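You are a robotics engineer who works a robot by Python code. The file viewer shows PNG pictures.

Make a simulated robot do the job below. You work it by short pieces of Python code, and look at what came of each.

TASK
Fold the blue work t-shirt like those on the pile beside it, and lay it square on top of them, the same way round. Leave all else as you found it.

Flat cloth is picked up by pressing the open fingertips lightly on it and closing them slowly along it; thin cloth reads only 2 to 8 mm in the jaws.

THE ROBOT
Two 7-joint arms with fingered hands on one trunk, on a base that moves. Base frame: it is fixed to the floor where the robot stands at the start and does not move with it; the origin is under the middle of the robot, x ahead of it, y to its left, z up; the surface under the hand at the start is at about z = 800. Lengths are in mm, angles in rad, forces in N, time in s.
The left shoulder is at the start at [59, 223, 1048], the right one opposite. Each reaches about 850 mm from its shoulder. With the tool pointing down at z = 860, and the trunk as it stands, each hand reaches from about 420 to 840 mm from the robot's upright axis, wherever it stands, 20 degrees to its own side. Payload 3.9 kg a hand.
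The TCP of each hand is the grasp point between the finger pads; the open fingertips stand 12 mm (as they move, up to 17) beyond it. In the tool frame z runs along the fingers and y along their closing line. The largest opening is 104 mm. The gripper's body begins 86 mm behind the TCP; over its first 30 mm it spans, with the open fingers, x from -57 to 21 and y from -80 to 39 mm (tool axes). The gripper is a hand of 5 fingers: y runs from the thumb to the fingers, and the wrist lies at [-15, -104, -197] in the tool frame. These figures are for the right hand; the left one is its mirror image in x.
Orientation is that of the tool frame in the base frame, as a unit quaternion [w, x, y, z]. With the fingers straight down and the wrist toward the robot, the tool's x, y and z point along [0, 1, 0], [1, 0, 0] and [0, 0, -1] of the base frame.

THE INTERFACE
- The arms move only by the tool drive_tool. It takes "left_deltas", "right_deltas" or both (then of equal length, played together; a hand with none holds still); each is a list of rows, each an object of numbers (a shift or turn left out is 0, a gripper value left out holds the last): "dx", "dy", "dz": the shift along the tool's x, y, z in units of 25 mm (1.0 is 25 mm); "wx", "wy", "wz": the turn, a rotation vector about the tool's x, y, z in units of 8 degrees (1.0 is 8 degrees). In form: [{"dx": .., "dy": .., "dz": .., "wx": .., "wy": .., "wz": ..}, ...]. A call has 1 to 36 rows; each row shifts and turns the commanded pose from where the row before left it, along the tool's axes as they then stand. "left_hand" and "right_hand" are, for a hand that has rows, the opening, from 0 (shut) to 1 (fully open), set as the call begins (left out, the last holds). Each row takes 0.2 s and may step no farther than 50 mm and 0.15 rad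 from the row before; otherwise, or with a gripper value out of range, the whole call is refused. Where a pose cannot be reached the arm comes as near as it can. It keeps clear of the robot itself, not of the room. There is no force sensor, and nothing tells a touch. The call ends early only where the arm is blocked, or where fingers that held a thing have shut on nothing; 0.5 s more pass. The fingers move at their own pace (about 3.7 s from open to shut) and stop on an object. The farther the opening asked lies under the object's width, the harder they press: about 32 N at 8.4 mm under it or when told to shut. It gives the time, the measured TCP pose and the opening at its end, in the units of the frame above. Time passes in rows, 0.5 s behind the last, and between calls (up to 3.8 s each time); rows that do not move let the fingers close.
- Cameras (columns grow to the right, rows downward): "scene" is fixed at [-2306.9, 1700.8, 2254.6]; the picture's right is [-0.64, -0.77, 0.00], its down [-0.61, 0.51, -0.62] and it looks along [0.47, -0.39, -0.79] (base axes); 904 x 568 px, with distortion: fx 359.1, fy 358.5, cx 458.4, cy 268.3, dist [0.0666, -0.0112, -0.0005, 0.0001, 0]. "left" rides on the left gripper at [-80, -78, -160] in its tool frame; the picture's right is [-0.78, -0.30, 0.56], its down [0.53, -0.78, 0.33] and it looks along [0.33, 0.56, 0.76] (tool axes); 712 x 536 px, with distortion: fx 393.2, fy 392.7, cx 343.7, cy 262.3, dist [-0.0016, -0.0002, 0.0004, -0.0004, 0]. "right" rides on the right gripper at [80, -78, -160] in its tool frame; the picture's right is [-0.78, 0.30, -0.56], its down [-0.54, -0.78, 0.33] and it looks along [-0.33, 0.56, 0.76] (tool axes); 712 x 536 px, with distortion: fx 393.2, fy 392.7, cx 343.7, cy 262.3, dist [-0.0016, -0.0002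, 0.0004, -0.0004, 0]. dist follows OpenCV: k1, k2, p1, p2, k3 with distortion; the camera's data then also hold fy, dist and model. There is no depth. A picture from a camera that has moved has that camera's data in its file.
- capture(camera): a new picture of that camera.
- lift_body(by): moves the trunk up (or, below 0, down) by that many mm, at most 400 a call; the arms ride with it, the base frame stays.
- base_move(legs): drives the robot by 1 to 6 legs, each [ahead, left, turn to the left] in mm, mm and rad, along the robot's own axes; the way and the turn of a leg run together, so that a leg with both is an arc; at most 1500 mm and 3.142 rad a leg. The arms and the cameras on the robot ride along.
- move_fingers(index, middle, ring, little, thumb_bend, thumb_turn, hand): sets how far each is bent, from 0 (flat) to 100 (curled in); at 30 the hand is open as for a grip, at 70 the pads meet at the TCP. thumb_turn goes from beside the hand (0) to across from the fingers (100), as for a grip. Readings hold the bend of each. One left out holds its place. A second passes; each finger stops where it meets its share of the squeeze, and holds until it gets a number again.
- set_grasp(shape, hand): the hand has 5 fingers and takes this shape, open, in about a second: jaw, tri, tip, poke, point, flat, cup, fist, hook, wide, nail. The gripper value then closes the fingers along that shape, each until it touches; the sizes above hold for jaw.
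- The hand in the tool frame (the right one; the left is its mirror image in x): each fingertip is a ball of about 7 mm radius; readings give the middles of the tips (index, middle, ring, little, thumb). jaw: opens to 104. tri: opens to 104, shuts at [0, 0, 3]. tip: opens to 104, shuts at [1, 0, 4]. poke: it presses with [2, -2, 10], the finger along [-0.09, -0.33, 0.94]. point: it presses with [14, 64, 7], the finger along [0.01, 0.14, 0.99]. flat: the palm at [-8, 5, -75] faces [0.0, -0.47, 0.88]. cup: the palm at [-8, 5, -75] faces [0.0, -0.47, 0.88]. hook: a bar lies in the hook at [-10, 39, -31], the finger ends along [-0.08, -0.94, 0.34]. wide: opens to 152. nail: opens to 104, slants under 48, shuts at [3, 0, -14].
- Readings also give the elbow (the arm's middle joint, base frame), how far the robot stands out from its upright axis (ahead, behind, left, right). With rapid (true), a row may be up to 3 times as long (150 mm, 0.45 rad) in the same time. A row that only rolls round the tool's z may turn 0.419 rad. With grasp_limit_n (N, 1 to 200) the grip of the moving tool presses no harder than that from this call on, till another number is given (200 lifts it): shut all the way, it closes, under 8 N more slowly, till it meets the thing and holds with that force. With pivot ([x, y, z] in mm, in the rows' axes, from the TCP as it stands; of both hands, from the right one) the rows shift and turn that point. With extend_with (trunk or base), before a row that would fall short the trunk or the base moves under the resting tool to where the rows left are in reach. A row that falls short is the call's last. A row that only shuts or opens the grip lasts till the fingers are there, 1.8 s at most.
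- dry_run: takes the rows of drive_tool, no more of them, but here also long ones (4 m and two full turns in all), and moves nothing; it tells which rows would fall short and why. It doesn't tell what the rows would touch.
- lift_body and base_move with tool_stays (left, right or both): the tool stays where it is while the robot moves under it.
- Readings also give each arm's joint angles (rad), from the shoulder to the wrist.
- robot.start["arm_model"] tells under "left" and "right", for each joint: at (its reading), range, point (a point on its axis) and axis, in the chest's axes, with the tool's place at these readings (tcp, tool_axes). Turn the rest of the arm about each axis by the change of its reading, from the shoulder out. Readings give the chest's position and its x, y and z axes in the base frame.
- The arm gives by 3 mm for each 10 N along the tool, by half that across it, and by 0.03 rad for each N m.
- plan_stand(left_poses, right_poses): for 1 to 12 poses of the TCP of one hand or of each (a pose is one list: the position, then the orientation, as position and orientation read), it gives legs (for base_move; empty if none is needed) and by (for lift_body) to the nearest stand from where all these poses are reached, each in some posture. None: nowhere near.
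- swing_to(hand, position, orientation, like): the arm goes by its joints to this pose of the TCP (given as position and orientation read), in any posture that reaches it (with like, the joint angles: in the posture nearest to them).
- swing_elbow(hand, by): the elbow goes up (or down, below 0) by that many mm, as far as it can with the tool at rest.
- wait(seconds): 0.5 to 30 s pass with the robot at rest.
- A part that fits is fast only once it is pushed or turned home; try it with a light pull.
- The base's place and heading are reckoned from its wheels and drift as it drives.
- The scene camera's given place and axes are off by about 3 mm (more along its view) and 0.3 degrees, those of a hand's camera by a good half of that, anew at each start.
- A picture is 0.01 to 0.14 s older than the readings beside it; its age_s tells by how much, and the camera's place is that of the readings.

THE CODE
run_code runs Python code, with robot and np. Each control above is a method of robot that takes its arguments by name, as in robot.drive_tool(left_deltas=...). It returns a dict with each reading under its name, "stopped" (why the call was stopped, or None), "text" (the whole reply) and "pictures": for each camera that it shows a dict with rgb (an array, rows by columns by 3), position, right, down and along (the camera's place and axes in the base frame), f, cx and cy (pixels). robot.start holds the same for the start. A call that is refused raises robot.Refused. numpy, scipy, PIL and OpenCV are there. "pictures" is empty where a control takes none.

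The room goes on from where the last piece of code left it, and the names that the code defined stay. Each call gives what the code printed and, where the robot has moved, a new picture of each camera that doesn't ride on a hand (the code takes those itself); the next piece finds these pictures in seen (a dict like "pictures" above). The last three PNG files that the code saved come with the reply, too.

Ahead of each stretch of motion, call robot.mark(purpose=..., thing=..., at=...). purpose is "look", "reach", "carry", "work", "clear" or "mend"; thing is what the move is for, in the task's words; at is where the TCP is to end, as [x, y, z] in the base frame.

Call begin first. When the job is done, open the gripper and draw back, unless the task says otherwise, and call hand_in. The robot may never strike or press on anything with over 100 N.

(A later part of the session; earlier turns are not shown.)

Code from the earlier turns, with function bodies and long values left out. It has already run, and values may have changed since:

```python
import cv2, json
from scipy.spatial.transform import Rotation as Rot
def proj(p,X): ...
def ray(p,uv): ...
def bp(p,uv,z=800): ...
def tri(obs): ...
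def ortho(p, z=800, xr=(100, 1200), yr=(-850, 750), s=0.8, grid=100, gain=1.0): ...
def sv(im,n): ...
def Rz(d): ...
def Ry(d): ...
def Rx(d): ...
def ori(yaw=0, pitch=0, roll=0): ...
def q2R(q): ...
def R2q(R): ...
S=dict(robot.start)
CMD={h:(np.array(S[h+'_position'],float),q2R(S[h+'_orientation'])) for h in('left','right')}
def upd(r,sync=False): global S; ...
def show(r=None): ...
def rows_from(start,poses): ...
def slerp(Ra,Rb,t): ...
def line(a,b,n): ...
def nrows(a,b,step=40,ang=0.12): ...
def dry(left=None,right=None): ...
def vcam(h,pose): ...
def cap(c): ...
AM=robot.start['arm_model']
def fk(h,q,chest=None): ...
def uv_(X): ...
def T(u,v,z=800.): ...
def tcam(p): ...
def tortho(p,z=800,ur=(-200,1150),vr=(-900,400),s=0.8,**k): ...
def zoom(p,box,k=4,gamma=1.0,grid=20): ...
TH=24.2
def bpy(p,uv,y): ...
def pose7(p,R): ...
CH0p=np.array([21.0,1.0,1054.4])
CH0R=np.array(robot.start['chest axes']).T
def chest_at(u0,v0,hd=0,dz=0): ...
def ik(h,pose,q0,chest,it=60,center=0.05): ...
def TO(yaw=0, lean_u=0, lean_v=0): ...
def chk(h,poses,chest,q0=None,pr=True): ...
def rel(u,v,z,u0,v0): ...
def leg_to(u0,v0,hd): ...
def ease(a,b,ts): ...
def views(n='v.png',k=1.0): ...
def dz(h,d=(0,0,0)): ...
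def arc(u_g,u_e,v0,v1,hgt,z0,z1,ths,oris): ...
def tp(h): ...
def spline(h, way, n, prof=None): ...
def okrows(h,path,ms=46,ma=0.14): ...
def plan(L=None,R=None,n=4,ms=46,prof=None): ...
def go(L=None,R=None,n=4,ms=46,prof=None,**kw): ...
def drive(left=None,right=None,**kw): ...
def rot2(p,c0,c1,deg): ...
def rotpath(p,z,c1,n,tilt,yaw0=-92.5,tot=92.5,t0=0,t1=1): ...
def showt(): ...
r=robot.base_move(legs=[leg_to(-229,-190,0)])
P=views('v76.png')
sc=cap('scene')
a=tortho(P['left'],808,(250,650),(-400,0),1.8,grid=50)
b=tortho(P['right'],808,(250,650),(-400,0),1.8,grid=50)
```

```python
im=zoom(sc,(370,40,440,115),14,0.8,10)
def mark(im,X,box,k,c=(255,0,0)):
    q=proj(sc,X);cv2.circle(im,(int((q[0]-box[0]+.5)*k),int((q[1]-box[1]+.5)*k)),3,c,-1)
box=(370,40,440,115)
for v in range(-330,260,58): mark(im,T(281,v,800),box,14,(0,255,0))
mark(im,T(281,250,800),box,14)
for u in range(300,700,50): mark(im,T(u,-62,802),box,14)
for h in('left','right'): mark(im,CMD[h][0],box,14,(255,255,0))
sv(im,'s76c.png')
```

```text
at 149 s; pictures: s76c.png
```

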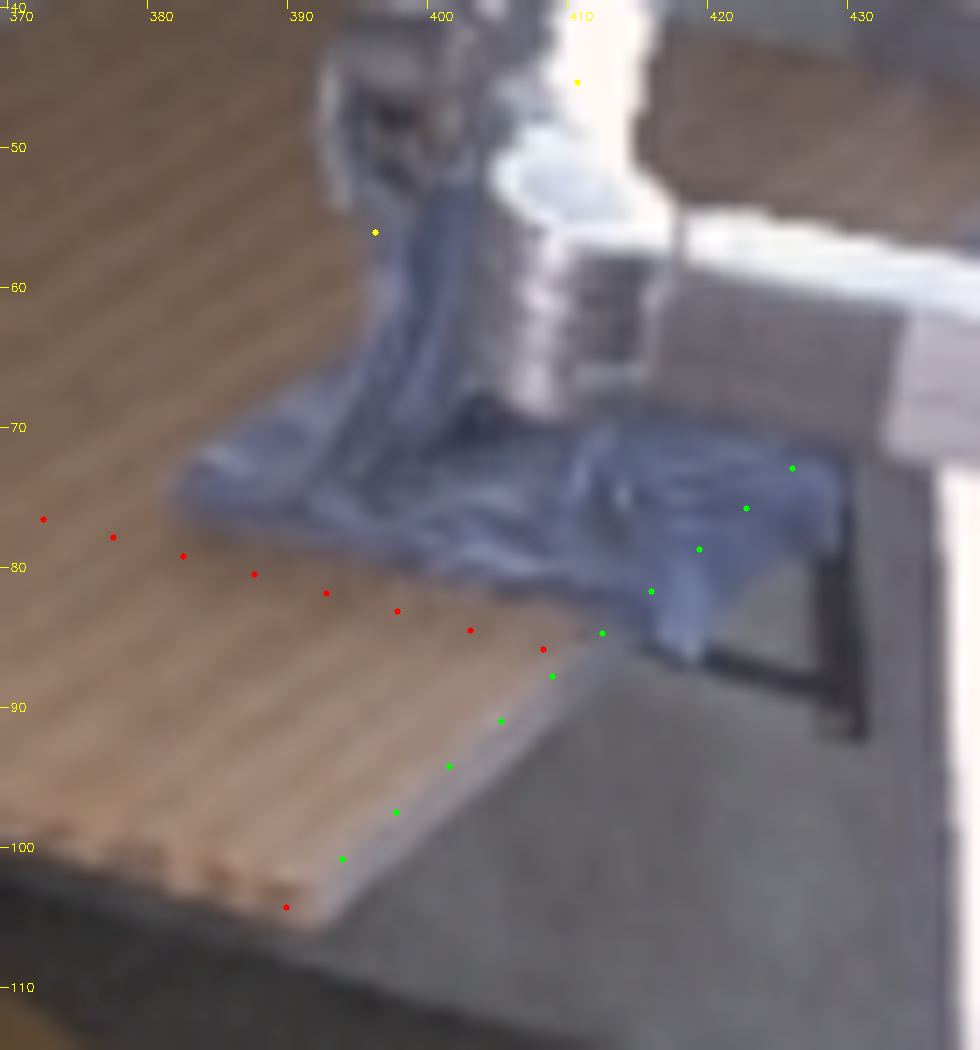

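```python
Lw=[(345,-83,950,TO(-12,28)),(305,-84,890,TO(-12,38)),(282,-84,840,TO(-12,48))]
Rw=[(343,-304,950,TO(12,28)),(303,-305,890,TO(12,38)),(280,-306,840,TO(12,48))]
r=go(Lw,Rw,n=10)
P=views('v77.png')
sc=cap('scene'); sv(zoom(sc,(370,40,450,105),14,0.8,10),'s77.png')
```

```text
stopped: None t 152.0
left [282.8 -83.8 839.2] err [ 0.8  0.2 -0.8] rot [-0.1  0.2 -0. ] gap 0.0 bend [67.0, 70.0, 72.0, 72.0, 71.0, 100.0] q [ 1.52  0.74 -1.95  2.29 -0.39 -1.5   1.68]
    tips [[288.3, -91.4, 838.4], [290.8, -73.7, 838.7], [286.5, -57.4, 843.3], [281.4, -43.0, 854.7], [280.8, -82.5, 832.0]]
right [ 280.1 -305.9  839.2] err [ 0.1  0.1 -0.8] rot [-0.1  0.3  0.1] gap 0.0 bend [71.0, 68.0, 72.0, 72.0, 70.0, 100.0] q [ 1.64  0.76 -2.09  2.32 -0.39 -1.51  1.78]
    tips [[281.0, -298.6, 836.6], [291.5, -317.2, 842.6], [285.1, -333.8, 842.9], [278.4, -348.9, 855.0], [280.9, -310.7, 837.5]]
base [-231. -190.] 0.3 [-175.0, 216.0]
elbows [ 74. 242. 988.] [  77. -622. 1016.]
at 153 s; pictures: scene, v77.png, s77.png
```

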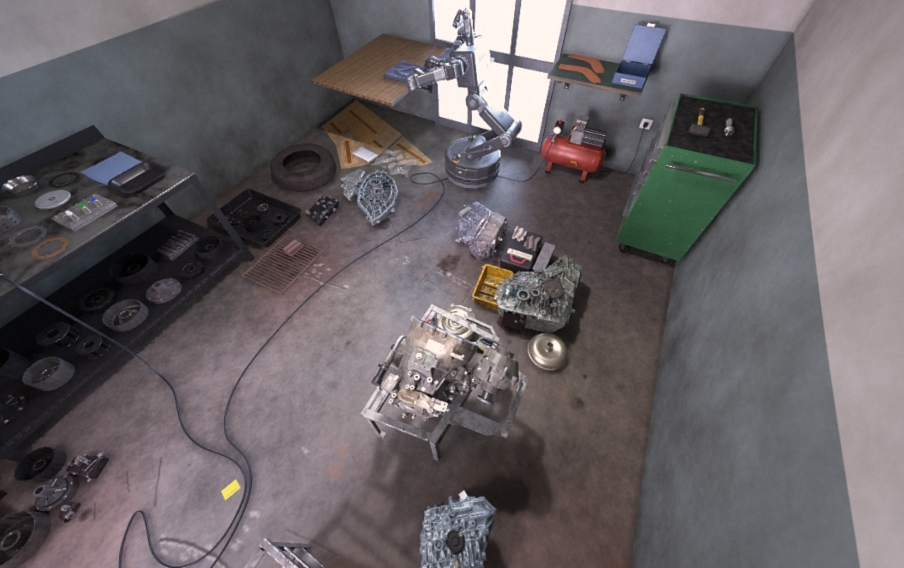

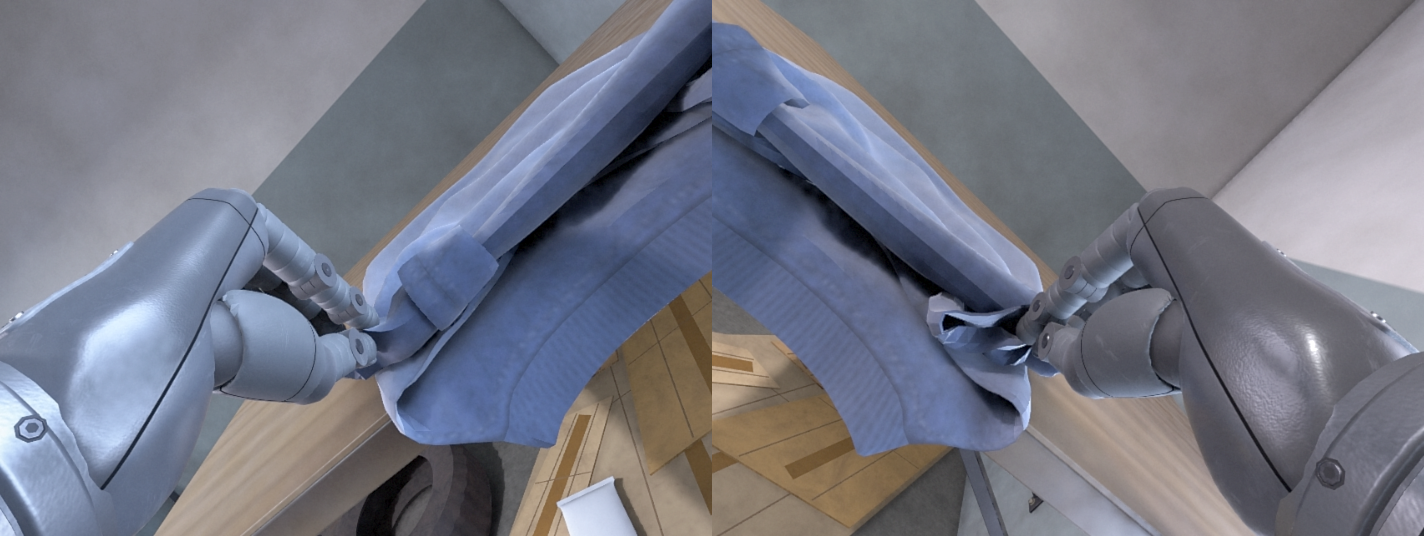

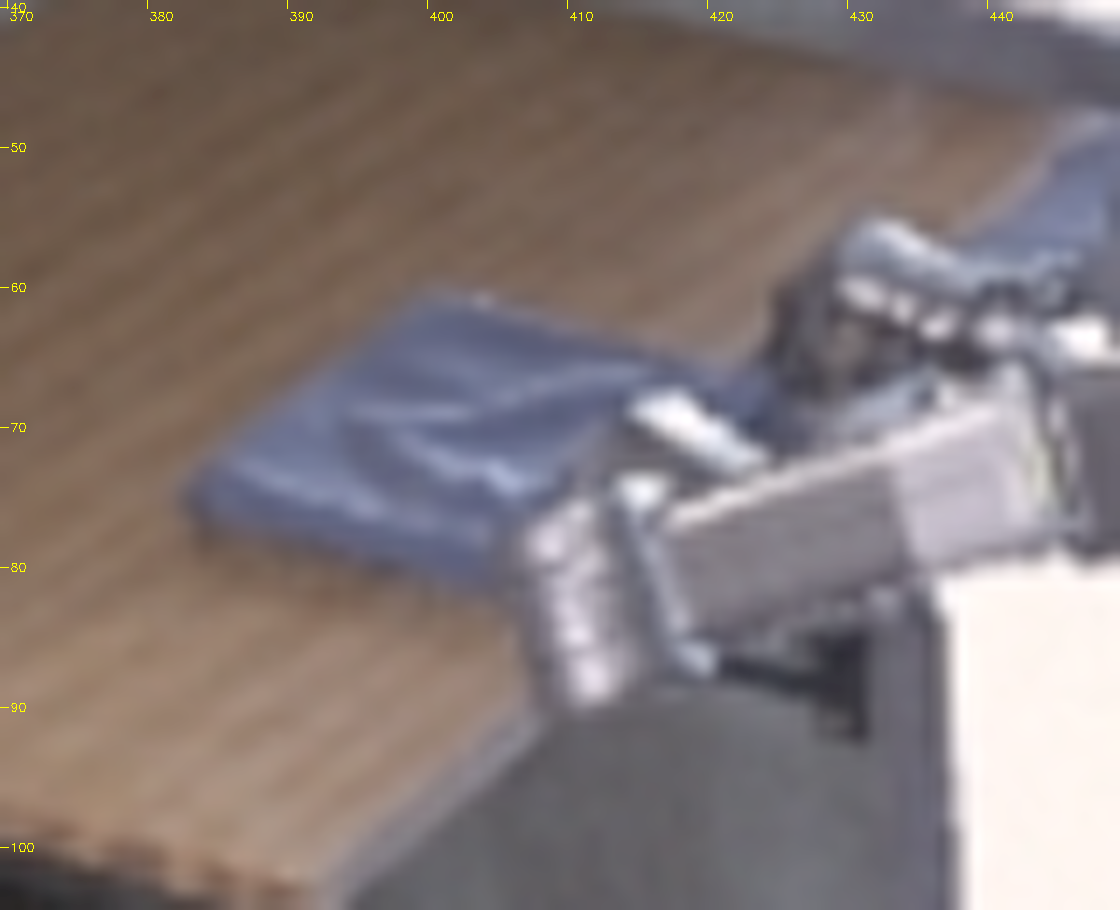

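```python
a=zoom(P['left'],(330,0,712,470),2.4,0.7,40) if False else None
a=zoom(P['left'],(330,0,712,470),2,0.7,40);b=zoom(P['right'],(0,0,382,470),2,0.7,40)
sv(np.hstack([a,b]),'z77.png')
for h in P: print(h,np.round(uv_(P[h]['position'])))
```

```text
left [ 102. -147.  878.]
right [ 100. -244.  878.]
at 153 s; pictures: z77.png
```

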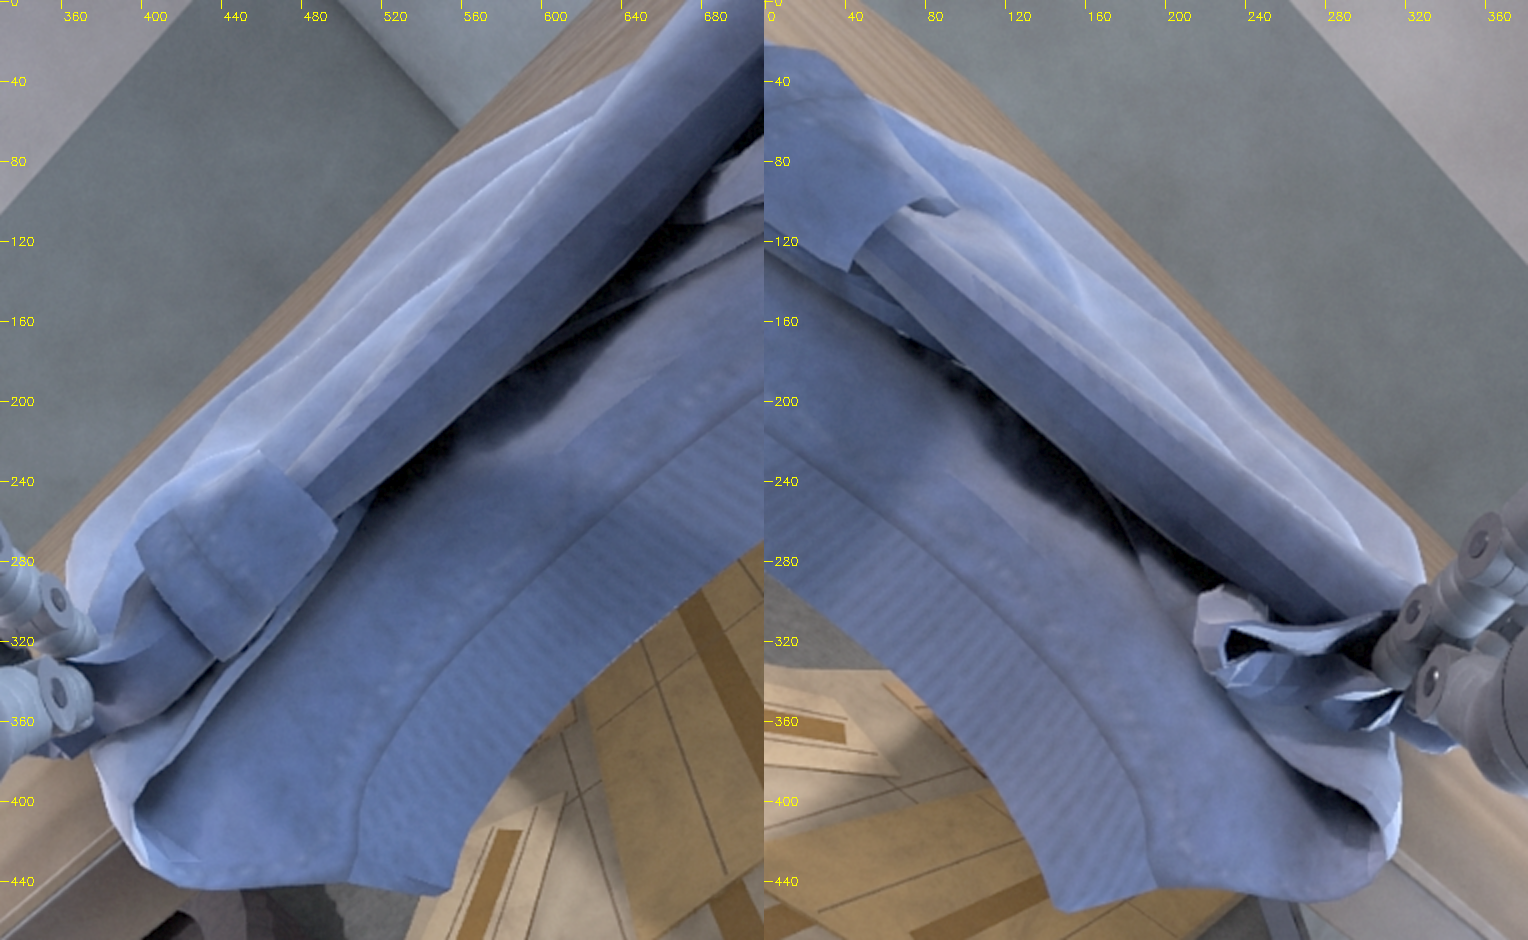

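```python
robot.mark(purpose='clear',thing='hem of the blue t-shirt',at=T(230,-84,845).tolist())
r=go([(279,-84,839,TO(-12,54))],[(277,-306,839,TO(12,54))],n=7,left_hand=0.38,right_hand=0.38)
P=views('v78.png')
```

```text
stopped: None t 154.6
left [280.1 -84.3 837.7] err [ 1.1 -0.3 -1.3] rot [ 0.1 -0.2  0. ] gap 39.8 bend [55.0, 54.0, 55.0, 55.0, 54.0, 100.0] q [ 1.48  0.71 -2.    2.26 -0.57 -1.56  1.71]
    tips [[298.4, -96.3, 855.7], [300.2, -78.7, 858.2], [299.1, -63.0, 863.8], [292.5, -48.4, 875.2], [266.9, -79.2, 813.5]]
right [ 277.3 -305.8  838.1] err [ 0.3  0.2 -0.9] rot [ 0.1 -0.1  0.1] gap 40.0 bend [54.0, 55.0, 54.0, 55.0, 54.0, 100.0] q [ 1.57  0.74 -2.13  2.29 -0.57 -1.58  1.8 ]
    tips [[295.1, -293.5, 856.5], [298.2, -311.3, 859.1], [297.7, -327.5, 864.4], [289.1, -342.2, 875.2], [264.0, -311.7, 814.0]]
base [-231. -190.] 0.3 [-175.0, 216.0]
elbows [ 75. 237. 976.] [  77. -618. 1000.]
at 155 s; pictures: scene, v78.png
```

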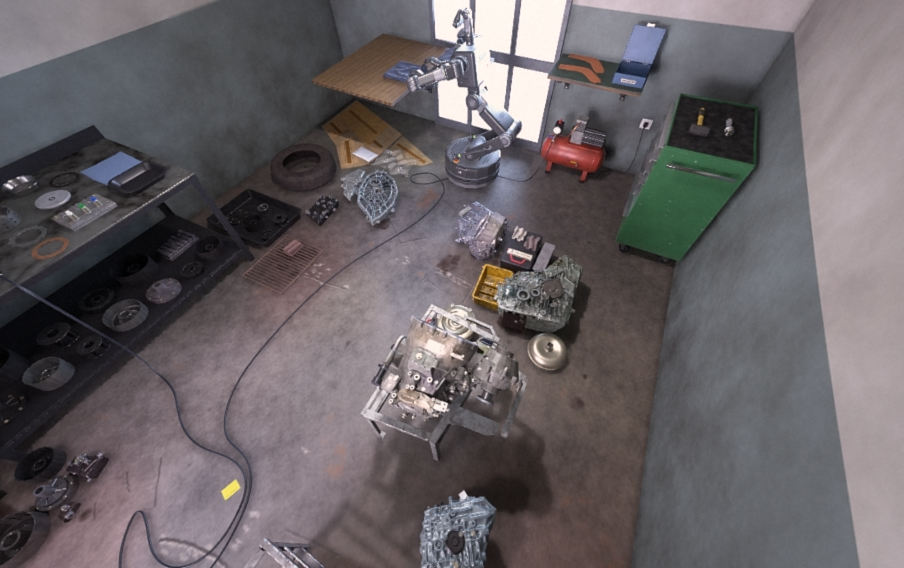

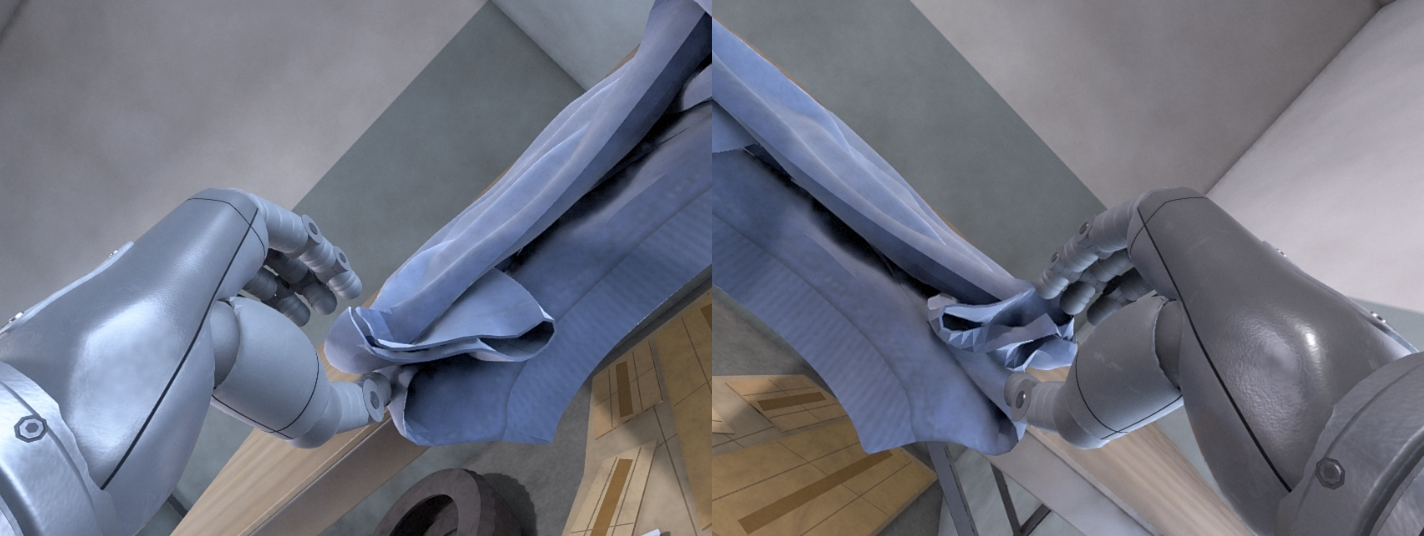

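```python
a=zoom(P['left'],(300,0,712,470),2,0.7,40);b=zoom(P['right'],(0,0,400,470),2,0.7,40)
sv(np.hstack([a,b]),'z78.png')
a=zoom(P['left'],(310,230,570,420),3,0.7,20);b=zoom(P['right'],(160,230,400,420),3,0.7,20)
sv(np.hstack([a,b]),'z78b.png')
sc=cap('scene'); sv(zoom(sc,(370,40,450,105),14,0.8,10),'s78.png')
```

```text
at 155 s; pictures: z78.png, z78b.png, s78.png
```

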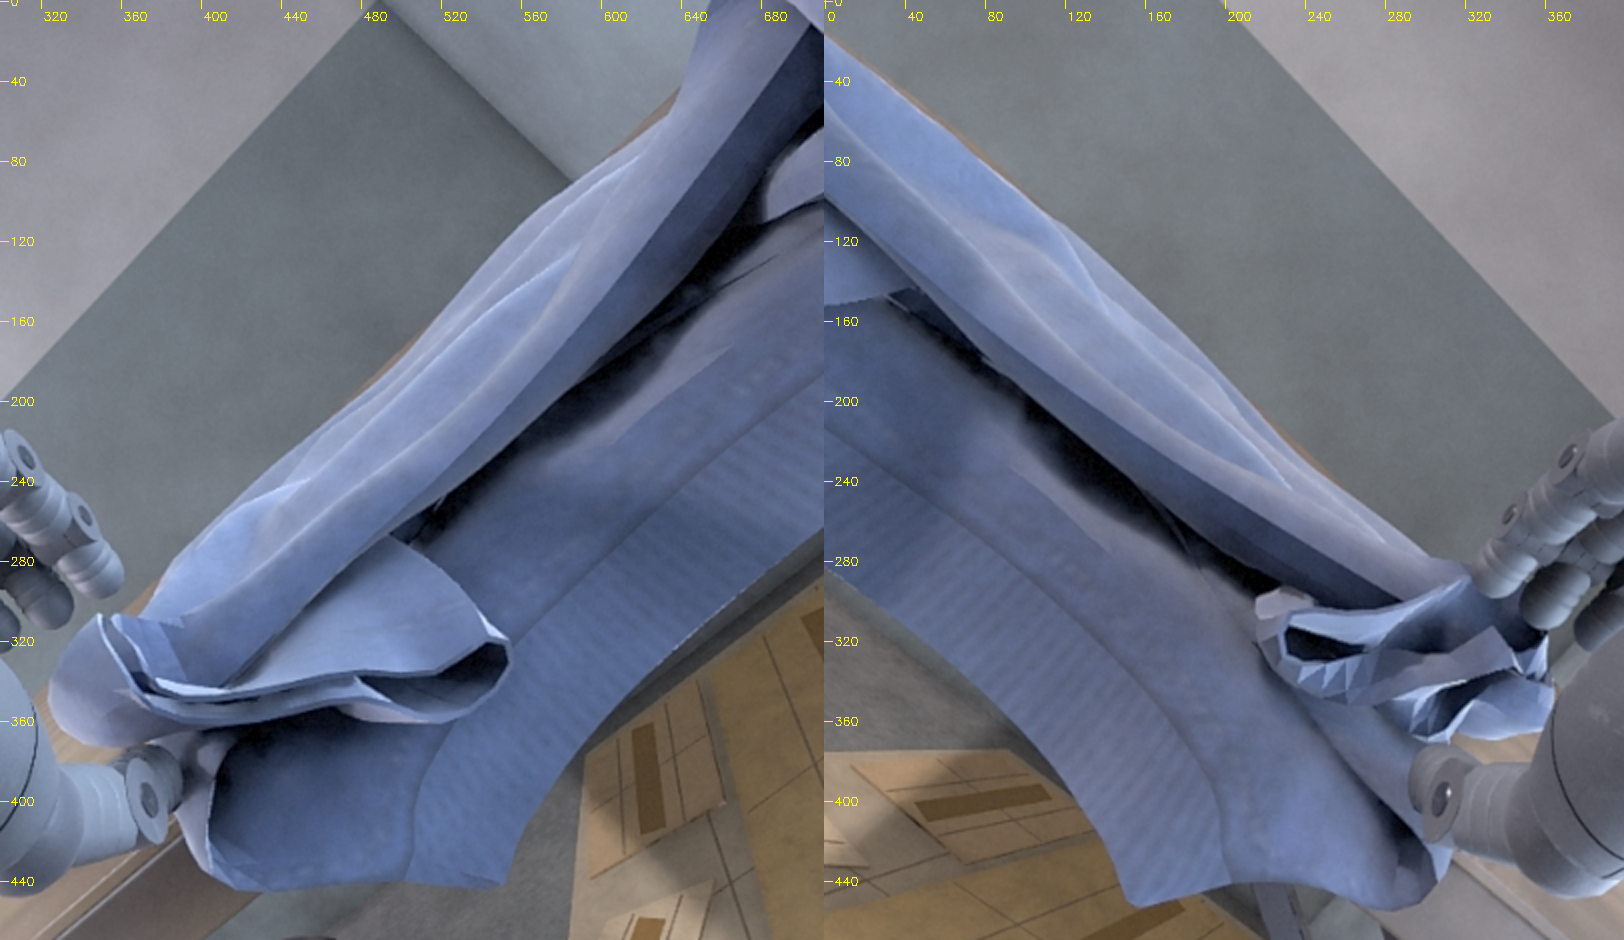

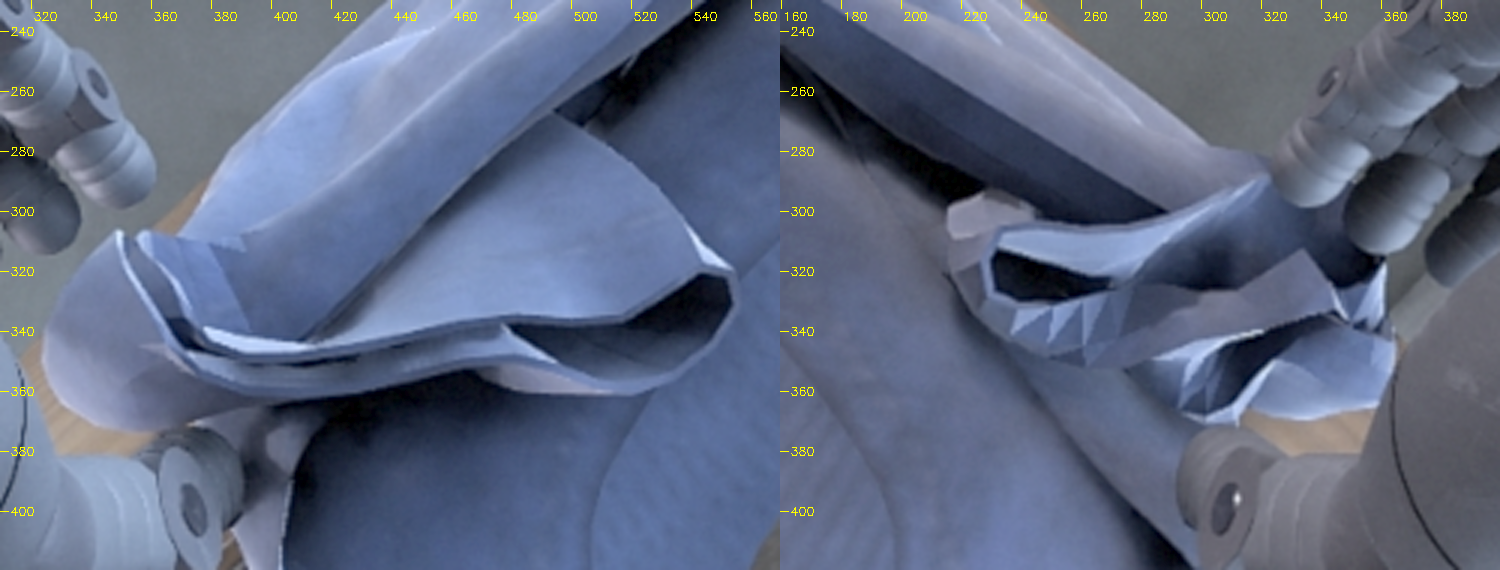

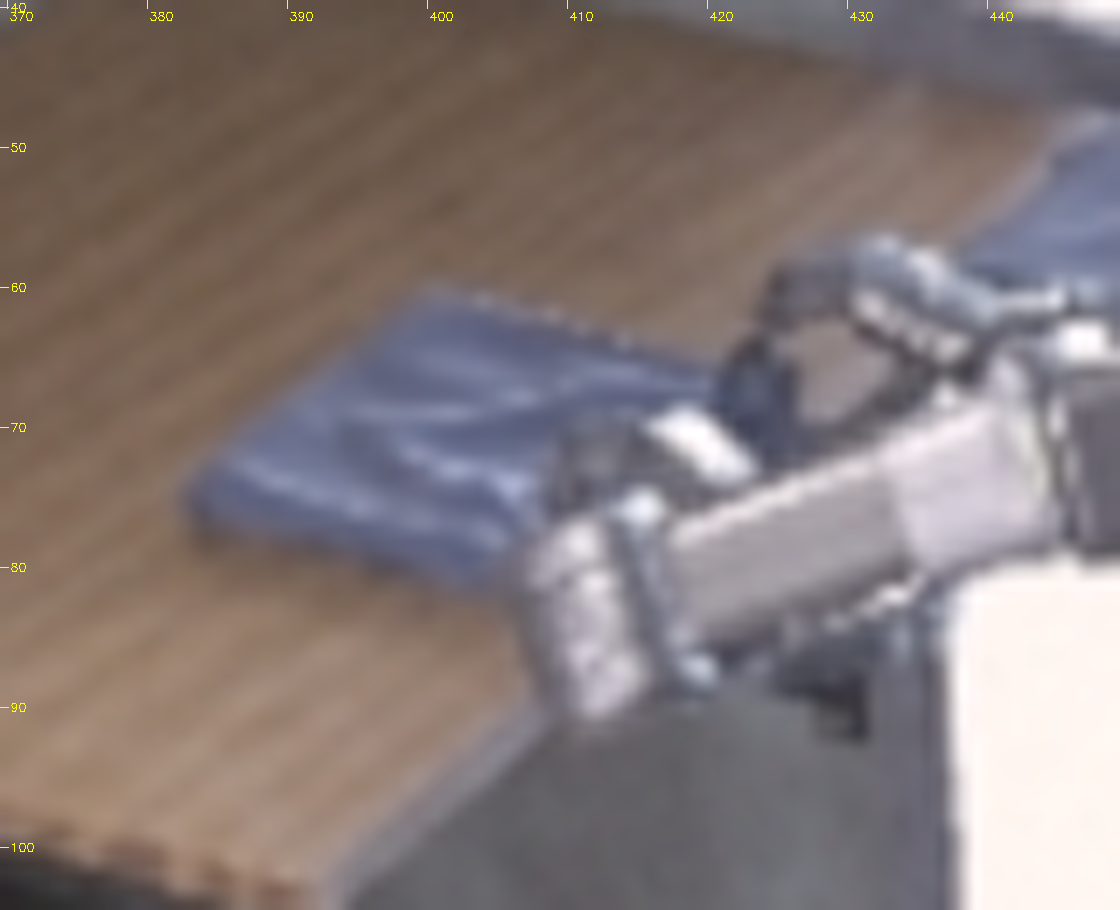

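```python
def rect(PP,tilt=25,f=420,W=1000,H=520):
    c1,c2=PP['left']['position'],PP['right']['position']
    x=(c2-c1)/np.linalg.norm(c2-c1); z=Rz(TH)@np.array([np.cos(np.radians(tilt)),0,-np.sin(np.radians(tilt))]); z=z-x*(z@x); z/=np.linalg.norm(z); y=np.cross(z,x)
    gx,gy=np.meshgrid(np.arange(W)-W/2,np.arange(H)-H/2)
    D=gx[...,None]/f*x+gy[...,None]/f*y+z
    out=[]
    for h in('left','right'):
        uv=np.nan_to_num(proj(PP[h],PP[h]['position']+D*200),nan=-10).astype(np.float32)
        out.append(cv2.remap(PP[h]['rgb'],uv[...,0],uv[...,1],cv2.INTER_CUBIC))
    B=np.linalg.norm(c2-c1)
    def xyz(xl,xr,yy):
        Z=f*B/(xl-xr); return uv_(c1+Z*((xl-W/2)/f*x+(yy-H/2)/f*y+z))
    return out,xyz
(o1,o2),xyz=rect(P)
im=np.vstack([zoom(o1,(200,60,1000,460),2,0.7,50),zoom(o2,(0,60,800,460),2,0.7,50)])
sv(im,'r78.png')
```

```text
at 155 s; pictures: r78.png
```

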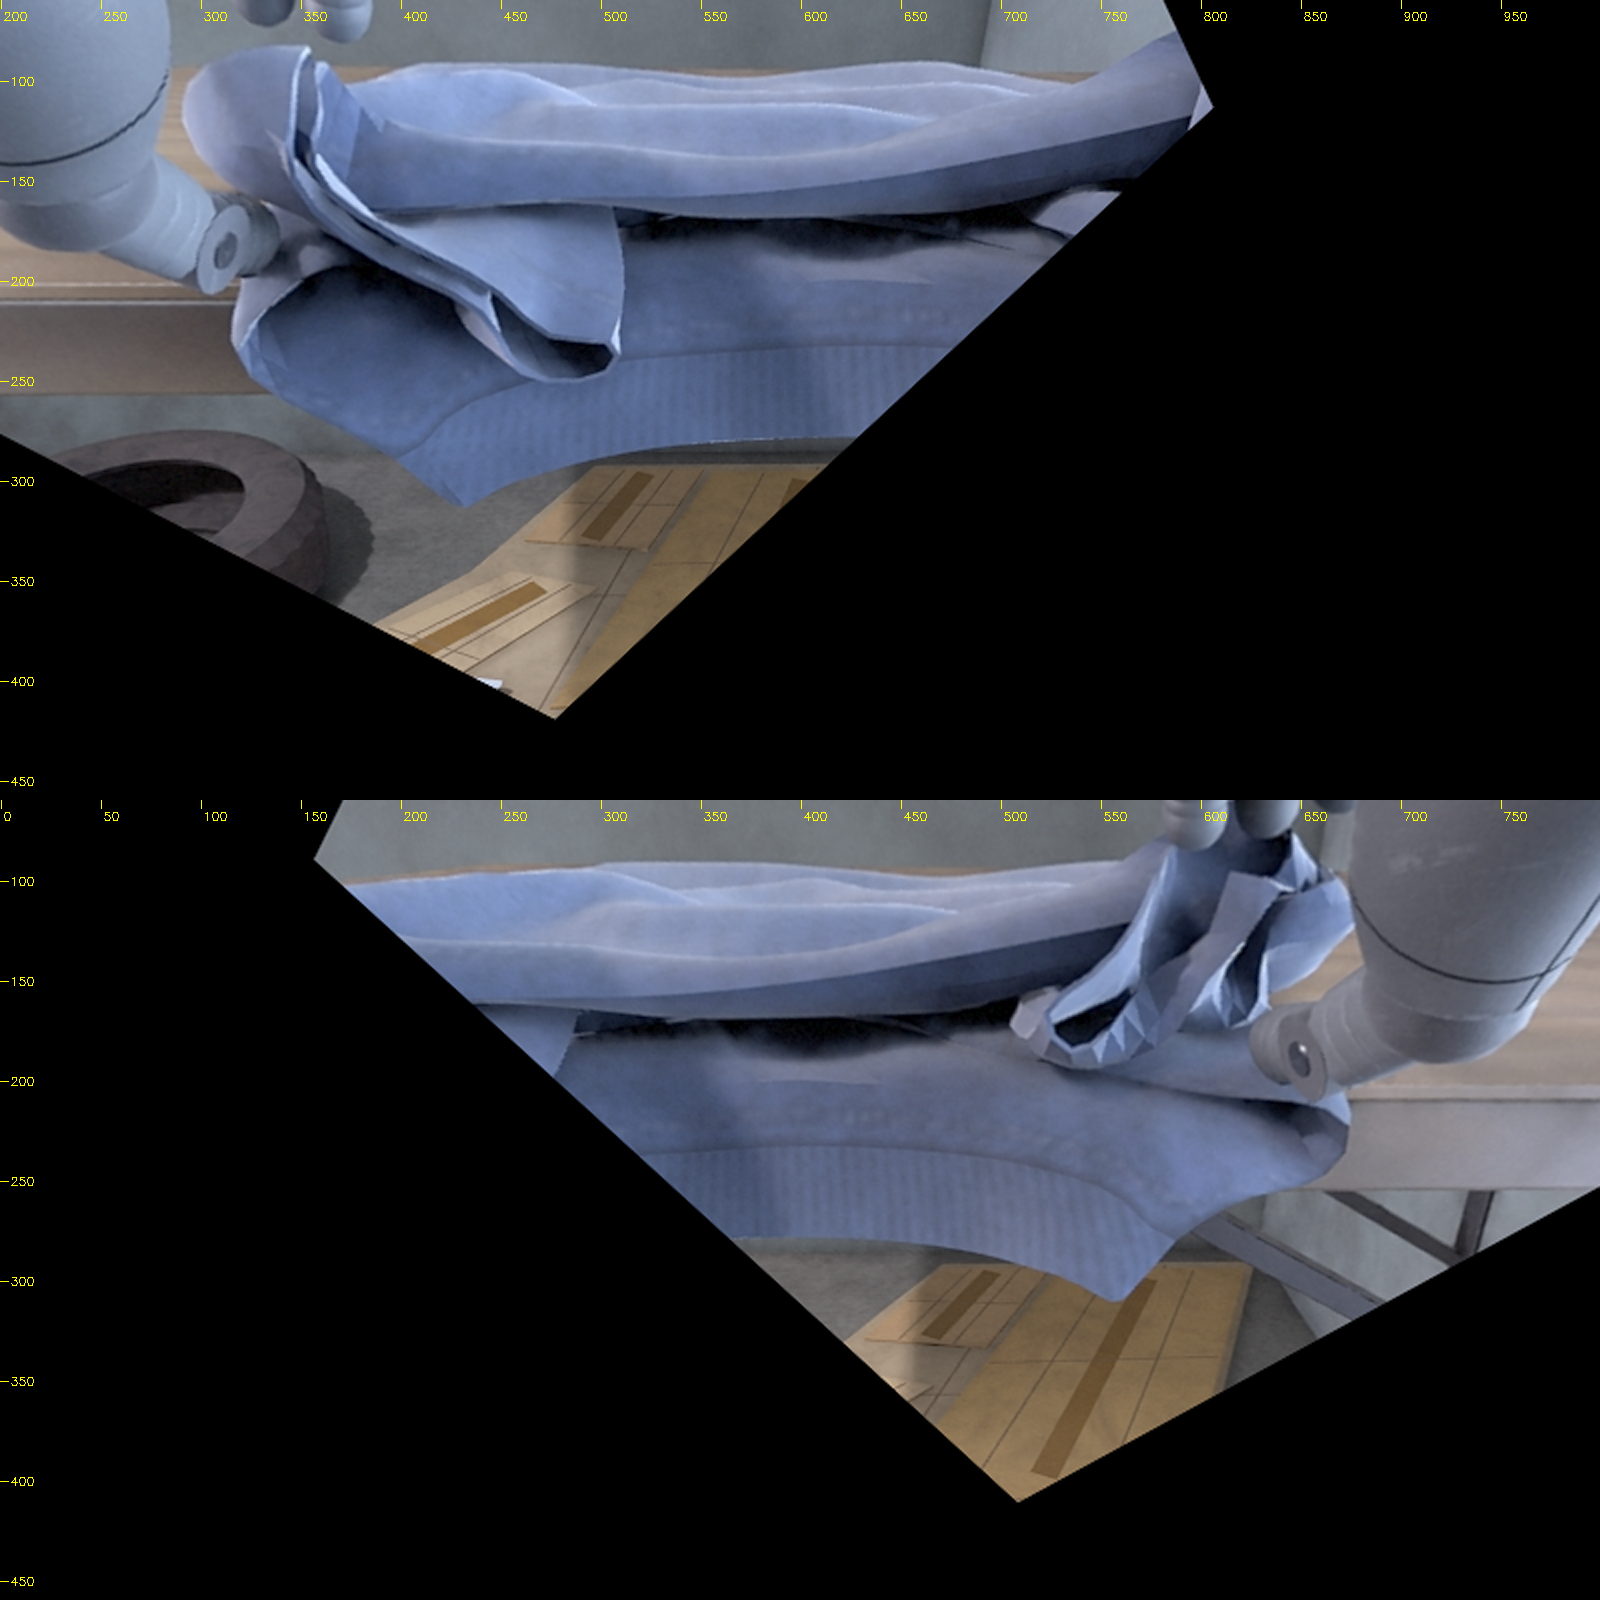

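```python
print('left flap under roll',np.round(xyz(506,287,165)))
print('right flap tip',np.round(xyz(714,505,167)))
print('roll facet start',np.round(xyz(560,330,159)))
print('crease',np.round(xyz(690,468,182)))
for h in P: print(h,np.round(uv_(P[h]['position'])))
def ray_u(p,px,u):
    o=uv_(p['position']);d=uv_(p['position']+ray(p,px))-o; return o+d*(u-o[0])/d[0]
def ray_v(p,px,v):
    o=uv_(p['position']);d=uv_(p['position']+ray(p,px))-o; return o+d*(v-o[1])/d[1]
for nm,h,px in [('collar tip L','left',(550,442)),('collar tip R','right',(155,453)),('shoulder L','left',(415,441)),('shoulder R','right',(305,440)),('flap L','left',(553,328)),('corner L top','left',(350,307)),('corner L out','left',(324,347)),('corner R out','right',(364,345))]:
    print(nm,[np.round(ray_u(P[h],px,u)).tolist() for u in (240,255,270,285)])
import cv2
g1=cv2.cvtColor(o1,cv2.COLOR_RGB2GRAY);g2=cv2.cvtColor(o2,cv2.COLOR_RGB2GRAY)
def hp(g):
    g=g.astype(np.float32);return cv2.GaussianBlur(g,(0,0),1.0)-cv2.GaussianBlur(g,(0,0),6)
h1,h2=hp(g1),hp(g2)
for (x,y) in [(600,120),(600,140),(600,150),(600,160),(650,150),(700,135),(620,185),(620,200),(620,215),(600,235),(600,255),(580,272),(650,110)]:
    t=h1[y-7:y+8,x-30:x+31];res=cv2.matchTemplate(h2[y-10:y+11,:],t,cv2.TM_CCOEFF_NORMED)
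    res[:,:max(0,x-30-330)]=-1;res[:,x-30-80:]=-1
    j=np.unravel_index(res.argmax(),res.shape);print((x,y),round(float(res.max()),2),j[0]-3,np.round(xyz(x,j[1]+30,y)))
```

```text
left flap under roll [ 282. -156.  816.]
right flap tip [ 287. -252.  814.]
roll facet start [ 273. -178.  820.]
crease [ 274. -236.  810.]
left [  97. -147.  856.]
right [  94. -244.  857.]
collar tip L [[240.0, -125.0, 766.0], [255.0, -123.0, 757.0], [270.0, -120.0, 747.0], [285.0, -118.0, 738.0]]
collar tip R [[240.0, -273.0, 766.0], [255.0, -276.0, 756.0], [270.0, -279.0, 747.0], [285.0, -282.0, 738.0]]
shoulder L [[240.0, -88.0, 796.0], [255.0, -82.0, 790.0], [270.0, -75.0, 783.0], [285.0, -69.0, 777.0]]
shoulder R [[240.0, -313.0, 804.0], [255.0, -320.0, 798.0], [270.0, -327.0, 793.0], [285.0, -335.0, 787.0]]
flap L [[240.0, -153.0, 796.0], [255.0, -154.0, 790.0], [270.0, -155.0, 784.0], [285.0, -155.0, 778.0]]
corner L top [[240.0, -106.0, 850.0], [255.0, -102.0, 849.0], [270.0, -97.0, 848.0], [285.0, -93.0, 848.0]]
corner L out [[240.0, -87.0, 845.0], [255.0, -81.0, 844.0], [270.0, -75.0, 843.0], [285.0, -69.0, 842.0]]
corner R out [[240.0, -304.0, 847.0], [255.0, -310.0, 846.0], [270.0, -316.0, 845.0], [285.0, -323.0, 844.0]]
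(600, 120) 0.93 -1 [ 318. -205.  831.]
(600, 140) 0.77 0 [ 300. -201.  824.]
(600, 150) 0.97 0 [ 277. -195.  823.]
(600, 160) 0.97 1 [ 269. -194.  821.]
(650, 150) 0.98 0 [ 277. -217.  823.]
(700, 135) 0.96 0 [ 282. -240.  829.]
(620, 185) 0.96 0 [ 279. -207.  808.]
(620, 200) 0.98 0 [ 270. -205.  803.]
(620, 215) 0.85 0 [ 265. -204.  798.]
(600, 235) 0.89 0 [ 262. -196.  790.]
(600, 255) 0.58 -1 [ 364. -227.  735.]
(580, 272) 1.0 3 [ 215. -177.  796.]
(650, 110) 0.66 1 [ 363. -247.  832.]
at 155 s; pictures: none, as the robot has not moved
```

```python
aL,aR=-22,0
def HL(lean,yaw=0): return TO(yaw,lean)@Ry(aL)
def HR(lean,yaw=0): return TO(yaw,lean)@Ry(aR)
lay=[(-42,1140,45),(-35,1095,35),(40,1030,15),(130,950,-8),(228,862,-25),(300,900,-28),(340,960,-25)]
q0={h:np.array(S[h+'_joint angles']) for h in('left','right')}
print(q0)
res=[]
for hd in(-20,-35,-50,-65):
  for u0 in(-400,-300,-200,-100):
    for v0 in(-100,-200,-300,-400):
      for dz in (0,120):
        ch=chest_at(u0,v0,hd,dz);ok=True;mm=9;ew=0;dmin=1e9;dmax=0;ez=1e9
        for h,vv,H in(('right',-735,HR),('left',-535,HL)):
            q=q0[h]
            for (u,z,le) in lay:
                q,e,m,pts=ik(h,(T(u,vv,z),H(le)),q,ch,it=30)
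                if e>3: ok=False;break
                mm=min(mm,m);d=np.linalg.norm(pts[5]-pts[1]);dmin=min(dmin,d);dmax=max(dmax,d)
                if h=='right': ew=min(ew,uv_(pts[3])[1])
                ez=min(ez,pts[3][2])
            if not ok:break
        if ok: res.append((hd,u0,v0,dz,round(mm,2),round(ew),round(dmin),round(dmax),round(ez)))
for x in res: print(x)
```

```text
{'left': array([ 1.475,  0.714, -1.998,  2.262, -0.574, -1.557,  1.709]), 'right': array([ 1.574,  0.74 , -2.126,  2.288, -0.572, -1.578,  1.796])}
at 155 s; pictures: none, as the robot has not moved
```

```python
for st in[(-200,-300,-35,120),(-100,-250,-50,120)]:
    ch=chest_at(st[0],st[1],st[2],st[3]);print(st)
    for h,vv,H in(('right',-735,HR),('left',-535,HL)):
        q=q0[h]
        for (u,z,le) in lay:
            q,e,m,pts=ik(h,(T(u,vv,z),H(le)),q,ch,it=60)
            print(h,u,z,le,'e%.0f m%.2f'%(e,m),np.round(q,2),'d',round(np.linalg.norm(pts[5]-pts[1])),np.round(uv_(pts[3])),np.round(uv_(pts[5])))
```

```text
(-200, -300, -35, 120)
right -42 1140 45 e0 m0.01 [ 1.15  2.11 -1.    2.5   0.59  0.17  1.17] d 238 [-546. -684. 1263.] [-255. -750. 1206.]
right -35 1095 35 e0 m0.02 [ 0.86  2.1  -0.81  2.49  0.54  0.09  1.21] d 240 [-517. -705. 1295.] [-234. -750. 1197.]
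right 40 1030 15 e0 m0.19 [-0.11  2.22  0.09  2.32  0.96 -0.15  1.05] d 289 [-368. -773. 1354.] [-112. -750. 1194.]
right 130 950 -8 e147 m0.00 [-0.57  2.57  0.2   1.89 -0.04  0.13  2.49] d 402 [-216. -775. 1360.] [  -7. -811. 1143.]
right 228 862 -25 e232 m0.00 [-1.05  2.57  0.55  1.32 -0.84  0.63  3.  ] d 522 [-156. -810. 1248.] [  79. -883. 1072.]
right 300 900 -28 e314 m0.00 [-1.15  2.57  0.91  0.98 -1.04  1.02  3.  ] d 575 [-147. -811. 1226.] [ 121. -928. 1147.]
right 340 960 -25 e360 m0.00 [-1.15  2.57  1.03  0.87 -1.07  1.12  3.  ] d 588 [-146. -810. 1228.] [ 122. -946. 1187.]
left -42 1140 45 e148 m0.00 [-0.48 -0.4  -1.64  2.06 -2.13 -1.3   0.89] d 359 [-255. -168.  935.] [-274. -405. 1124.]
left -35 1095 35 e137 m0.00 [-0.4  -0.4  -1.57  2.1  -1.96 -1.43  0.89] d 349 [-239. -179.  922.] [-249. -412. 1116.]
left 40 1030 15 e72 m0.00 [ 0.32 -0.4  -1.18  2.26 -1.28 -2.01  0.83] d 306 [ -65. -299.  878.] [-100. -446. 1141.]
left 130 950 -8 e20 m0.00 [ 0.38 -0.4  -0.6   2.26 -0.68 -2.01  0.88] d 307 [ -39. -309.  881.] [  53. -446. 1135.]
left 228 862 -25 e0 m0.22 [ 0.8   0.36 -0.73  1.94  0.54 -1.78  1.69] d 390 [ 196. -179.  927.] [ 208. -447. 1067.]
left 300 900 -28 e0 m0.56 [ 1.31  0.64 -1.18  1.74  1.05 -1.44  1.82] d 437 [ 286. -147. 1061.] [ 291. -447. 1106.]
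left 340 960 -25 e0 m0.63 [ 1.59  0.68 -1.37  1.66  1.22 -1.38  1.79] d 454 [ 302. -146. 1132.] [ 320. -447. 1165.]
(-100, -250, -50, 120)
right -42 1140 45 e0 m0.29 [ 1.13  1.87 -0.95  2.23 -0.01  0.47  1.68] d 315 [-516. -596. 1225.] [-255. -750. 1206.]
right -35 1095 35 e0 m0.28 [ 0.69  1.92 -0.61  2.23 -0.05  0.41  1.7 ] d 313 [-495. -612. 1263.] [-234. -750. 1197.]
right 40 1030 15 e0 m0.28 [-0.24  2.28  0.15  2.15  0.05  0.19  1.82] d 335 [-355. -676. 1359.] [-112. -750. 1194.]
right 130 950 -8 e83 m0.00 [-0.68  2.57  0.46  1.81 -0.69  0.33  2.83] d 422 [-221. -718. 1339.] [  14. -780. 1157.]
right 228 862 -25 e222 m0.00 [-1.15  2.57  0.95  1.3  -1.21  0.87  3.  ] d 526 [-181. -757. 1227.] [  84. -855. 1116.]
right 300 900 -28 e360 m0.00 [-1.15  2.57  1.06  1.09 -1.18  1.05  3.  ] d 559 [-180. -757. 1229.] [  79. -902. 1169.]
right 340 960 -25 e401 m0.00 [-1.15  2.57  1.16  1.01 -1.18  1.14  3.  ] d 570 [-179. -756. 1230.] [  77. -916. 1202.]
left -42 1140 45 e248 m0.00 [-0.41 -0.4  -1.6   1.76 -2.29 -1.59  1.05] d 433 [-107. -122.  923.] [-260. -348. 1055.]
left -35 1095 35 e230 m0.00 [-0.41 -0.4  -1.56  1.81 -2.16 -1.64  1.12] d 422 [-107. -123.  922.] [-242. -358. 1057.]
left 40 1030 15 e148 m0.00 [ 0.2  -0.4  -1.27  2.06 -1.57 -2.01  1.  ] d 359 [   6. -256.  874.] [ -94. -439. 1094.]
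left 130 950 -8 e59 m0.00 [ 0.25 -0.4  -0.78  2.27 -1.   -2.01  1.06] d 302 [  25. -272.  874.] [  56. -445. 1121.]
left 228 862 -25 e21 m0.00 [ 0.41 -0.03 -0.4   2.18 -0.08 -2.01  1.44] d 328 [ 158. -236.  855.] [ 208. -447. 1067.]
left 300 900 -28 e0 m0.35 [ 1.1   0.74 -1.01  2.08  0.9  -1.66  2.18] d 353 [ 403. -177. 1025.] [ 291. -447. 1106.]
left 340 960 -25 e0 m0.47 [ 1.56  0.87 -1.36  2.04  1.15 -1.51  2.22] d 364 [ 434. -168. 1131.] [ 320. -447. 1165.]
at 155 s; pictures: none, as the robot has not moved
```

```python
I3=(np.zeros(3),np.eye(3))
Z={}
for h in('left','right'):
    p,R,pts,ax=fk(h,np.zeros(7),I3); Z[h]=(p,R,pts,ax)
    print(h,np.round(p),np.round(R,2).tolist());print(np.round(pts));print(np.round(ax,2))
print(CH0p,CH0R)
```

```text
left [   4.  208. -850.] [[-0.0, 0.8, -0.6], [1.0, 0.0, 0.0], [0.0, -0.6, -0.8]]
[[  38.  152.    1.]
 [  38.  222.    1.]
 [  38.  222.  -98.]
 [  59.  222. -327.]
 [  39.  222. -424.]
 [  39.  223. -629.]
 [  39.  223. -684.]]
[[ 0. -1. -0.]
 [ 1.  0.  0.]
 [-0. -0.  1.]
 [ 0. -1. -0.]
 [-0. -0.  1.]
 [ 0. -1. -0.]
 [-0. -0.  1.]]
right [   5. -208. -850.] [[-0.0, 0.8, -0.6], [1.0, 0.0, 0.0], [0.0, -0.6, -0.8]]
[[  38. -155.    0.]
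 [  38. -224.    0.]
 [  38. -224.  -98.]
 [  59. -224. -327.]
 [  39. -224. -424.]
 [  40. -224. -630.]
 [  40. -224. -685.]]
[[ 0. -1. -0.]
 [-1. -0. -0.]
 [ 0.  0. -1.]
 [ 0. -1. -0.]
 [ 0.  0. -1.]
 [ 0. -1. -0.]
 [ 0.  0. -1.]]
[2.1000e+01 1.0000e+00 1.0544e+03] [[ 9.852e-01  0.000e+00  1.715e-01]
 [-2.000e-04  1.000e+00  1.000e-03]
 [-1.715e-01 -1.000e-03  9.852e-01]]
at 155 s; pictures: none, as the robot has not moved
```

```python
def rv(a,t): return Rot.from_rotvec(np.outer(np.atleast_1d(t),a)).as_matrix()
def aik(h,pose,chest,psis=np.radians(np.arange(-30,171,10))):
    # psi: 0 elbow down, 90 out, 180 up
    p0,R0_,pts,ax=Z[h];ax=ax/np.linalg.norm(ax,axis=1)[:,None];sg=1 if h=='left' else -1
    cp,cR=chest;p=cR.T@(pose[0]-cp);R=cR.T@pose[1]
    Sh,E,W=pts[1],pts[3],pts[5]
    Rw=R@R0_.T;Wd=p+Rw@(W-p0);d=np.linalg.norm(Wd-Sh)
    qs=np.linspace(0.15,2.51,120);Ws=E+rv(ax[3],qs)@(W-E);ds=np.linalg.norm(Ws-Sh,axis=1)
    if d>ds.max() or d<ds.min(): return None
    q4=np.interp(-d,-ds,qs);R4=rv(ax[3],q4)[0];W4=E+R4@(W-E)
    a=(W4-Sh)/np.linalg.norm(W4-Sh);b=(E-Sh)-a*((E-Sh)@a);b/=np.linalg.norm(b);A=np.c_[a,b,np.cross(a,b)]
    n=(Wd-Sh)/d;dn=cR.T@np.array([0,0,-1.]);dn=dn-n*(dn@n);dn/=np.linalg.norm(dn);ou=np.cross(n,dn)*sg
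    out=[];lim=np.array(AM[h]['range'])
    for ps in psis:
        bb=np.cos(ps)*dn+np.sin(ps)*ou;Rs=np.c_[n,bb,np.cross(n,bb)]@A.T
        e=Rot.from_matrix(Rs).as_euler('YXZ');q123=np.array([-e[0],e[1]*sg,e[2]*sg])
        alt=np.array([(q123[0]+2*np.pi)%(2*np.pi)-np.pi,np.pi-q123[1],(q123[2]+2*np.pi)%(2*np.pi)-np.pi])
        m=lambda q,l: np.minimum(q-l[:,0],l[:,1]-q).min()
        if m(alt,lim[:3])>m(q123,lim[:3]): q123=alt
        e=Rot.from_matrix((Rs@R4).T@Rw).as_euler('ZYZ') # middle>=0 -> q6<=0
        q567=np.array([e[0]*sg,-e[1],e[2]*sg])
        q=np.r_[q123,q4,q567]
        out.append((np.degrees(ps),m(q,lim),q,uv_(cp+cR@(Sh+Rs@(E-Sh))),cR.T@(cR@Wd),d))
    return out
ch=(np.array(S['chest position']),np.array(S['chest axes']).T)
for h in('left','right'):
    o=aik(h,CMD[h],ch,np.radians(np.arange(60,121,10)));print(h,S[h+'_joint angles'],np.round(uv_(np.array(S[h+'_elbow']))))
    for x in o: print(round(x[0]),round(x[1],2),np.round(x[2],2),np.round(x[3]))
```

```text
left [1.475, 0.714, -1.998, 2.262, -0.574, -1.557, 1.709] [ 75. 237. 976.]
60 0.25 [ 0.71  0.72 -1.15  2.26 -0.7  -1.18  1.22] [-33. 238. 836.]
70 0.25 [ 0.91  0.77 -1.37  2.26 -0.69 -1.28  1.35] [ -2. 249. 871.]
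80 0.25 [ 1.12  0.78 -1.61  2.26 -0.65 -1.38  1.48] [ 27. 252. 909.]
90 0.25 [ 1.33  0.76 -1.84  2.26 -0.61 -1.48  1.61] [ 55. 246. 948.]
100 0.25 [ 1.53  0.7  -2.05  2.26 -0.55 -1.57  1.75] [ 79. 233. 987.]
110 0.25 [ 1.69  0.62 -2.24  2.26 -0.49 -1.65  1.89] [ 101.  213. 1025.]
120 0.17 [ 1.82  0.52 -2.4   2.26 -0.41 -1.72  2.04] [ 118.  185. 1060.]
right [1.574, 0.74, -2.126, 2.288, -0.572, -1.578, 1.796] [  77. -618. 1000.]
60 0.23 [ 0.66  0.76 -1.09  2.29 -0.71 -1.14  1.21] [ -45. -624.  835.]
70 0.23 [ 0.86  0.82 -1.32  2.29 -0.69 -1.25  1.34] [ -14. -636.  871.]
80 0.23 [ 1.09  0.84 -1.57  2.29 -0.67 -1.35  1.48] [  16. -640.  908.]
90 0.23 [ 1.31  0.82 -1.82  2.29 -0.63 -1.45  1.61] [  44. -636.  947.]
100 0.23 [ 1.51  0.76 -2.05  2.29 -0.58 -1.55  1.74] [  70. -624.  986.]
110 0.23 [ 1.69  0.68 -2.25  2.29 -0.52 -1.63  1.88] [  93. -604. 1024.]
120 0.16 [ 1.82  0.57 -2.41  2.29 -0.44 -1.71  2.03] [ 112. -577. 1059.]
at 155 s; pictures: none, as the robot has not moved
```

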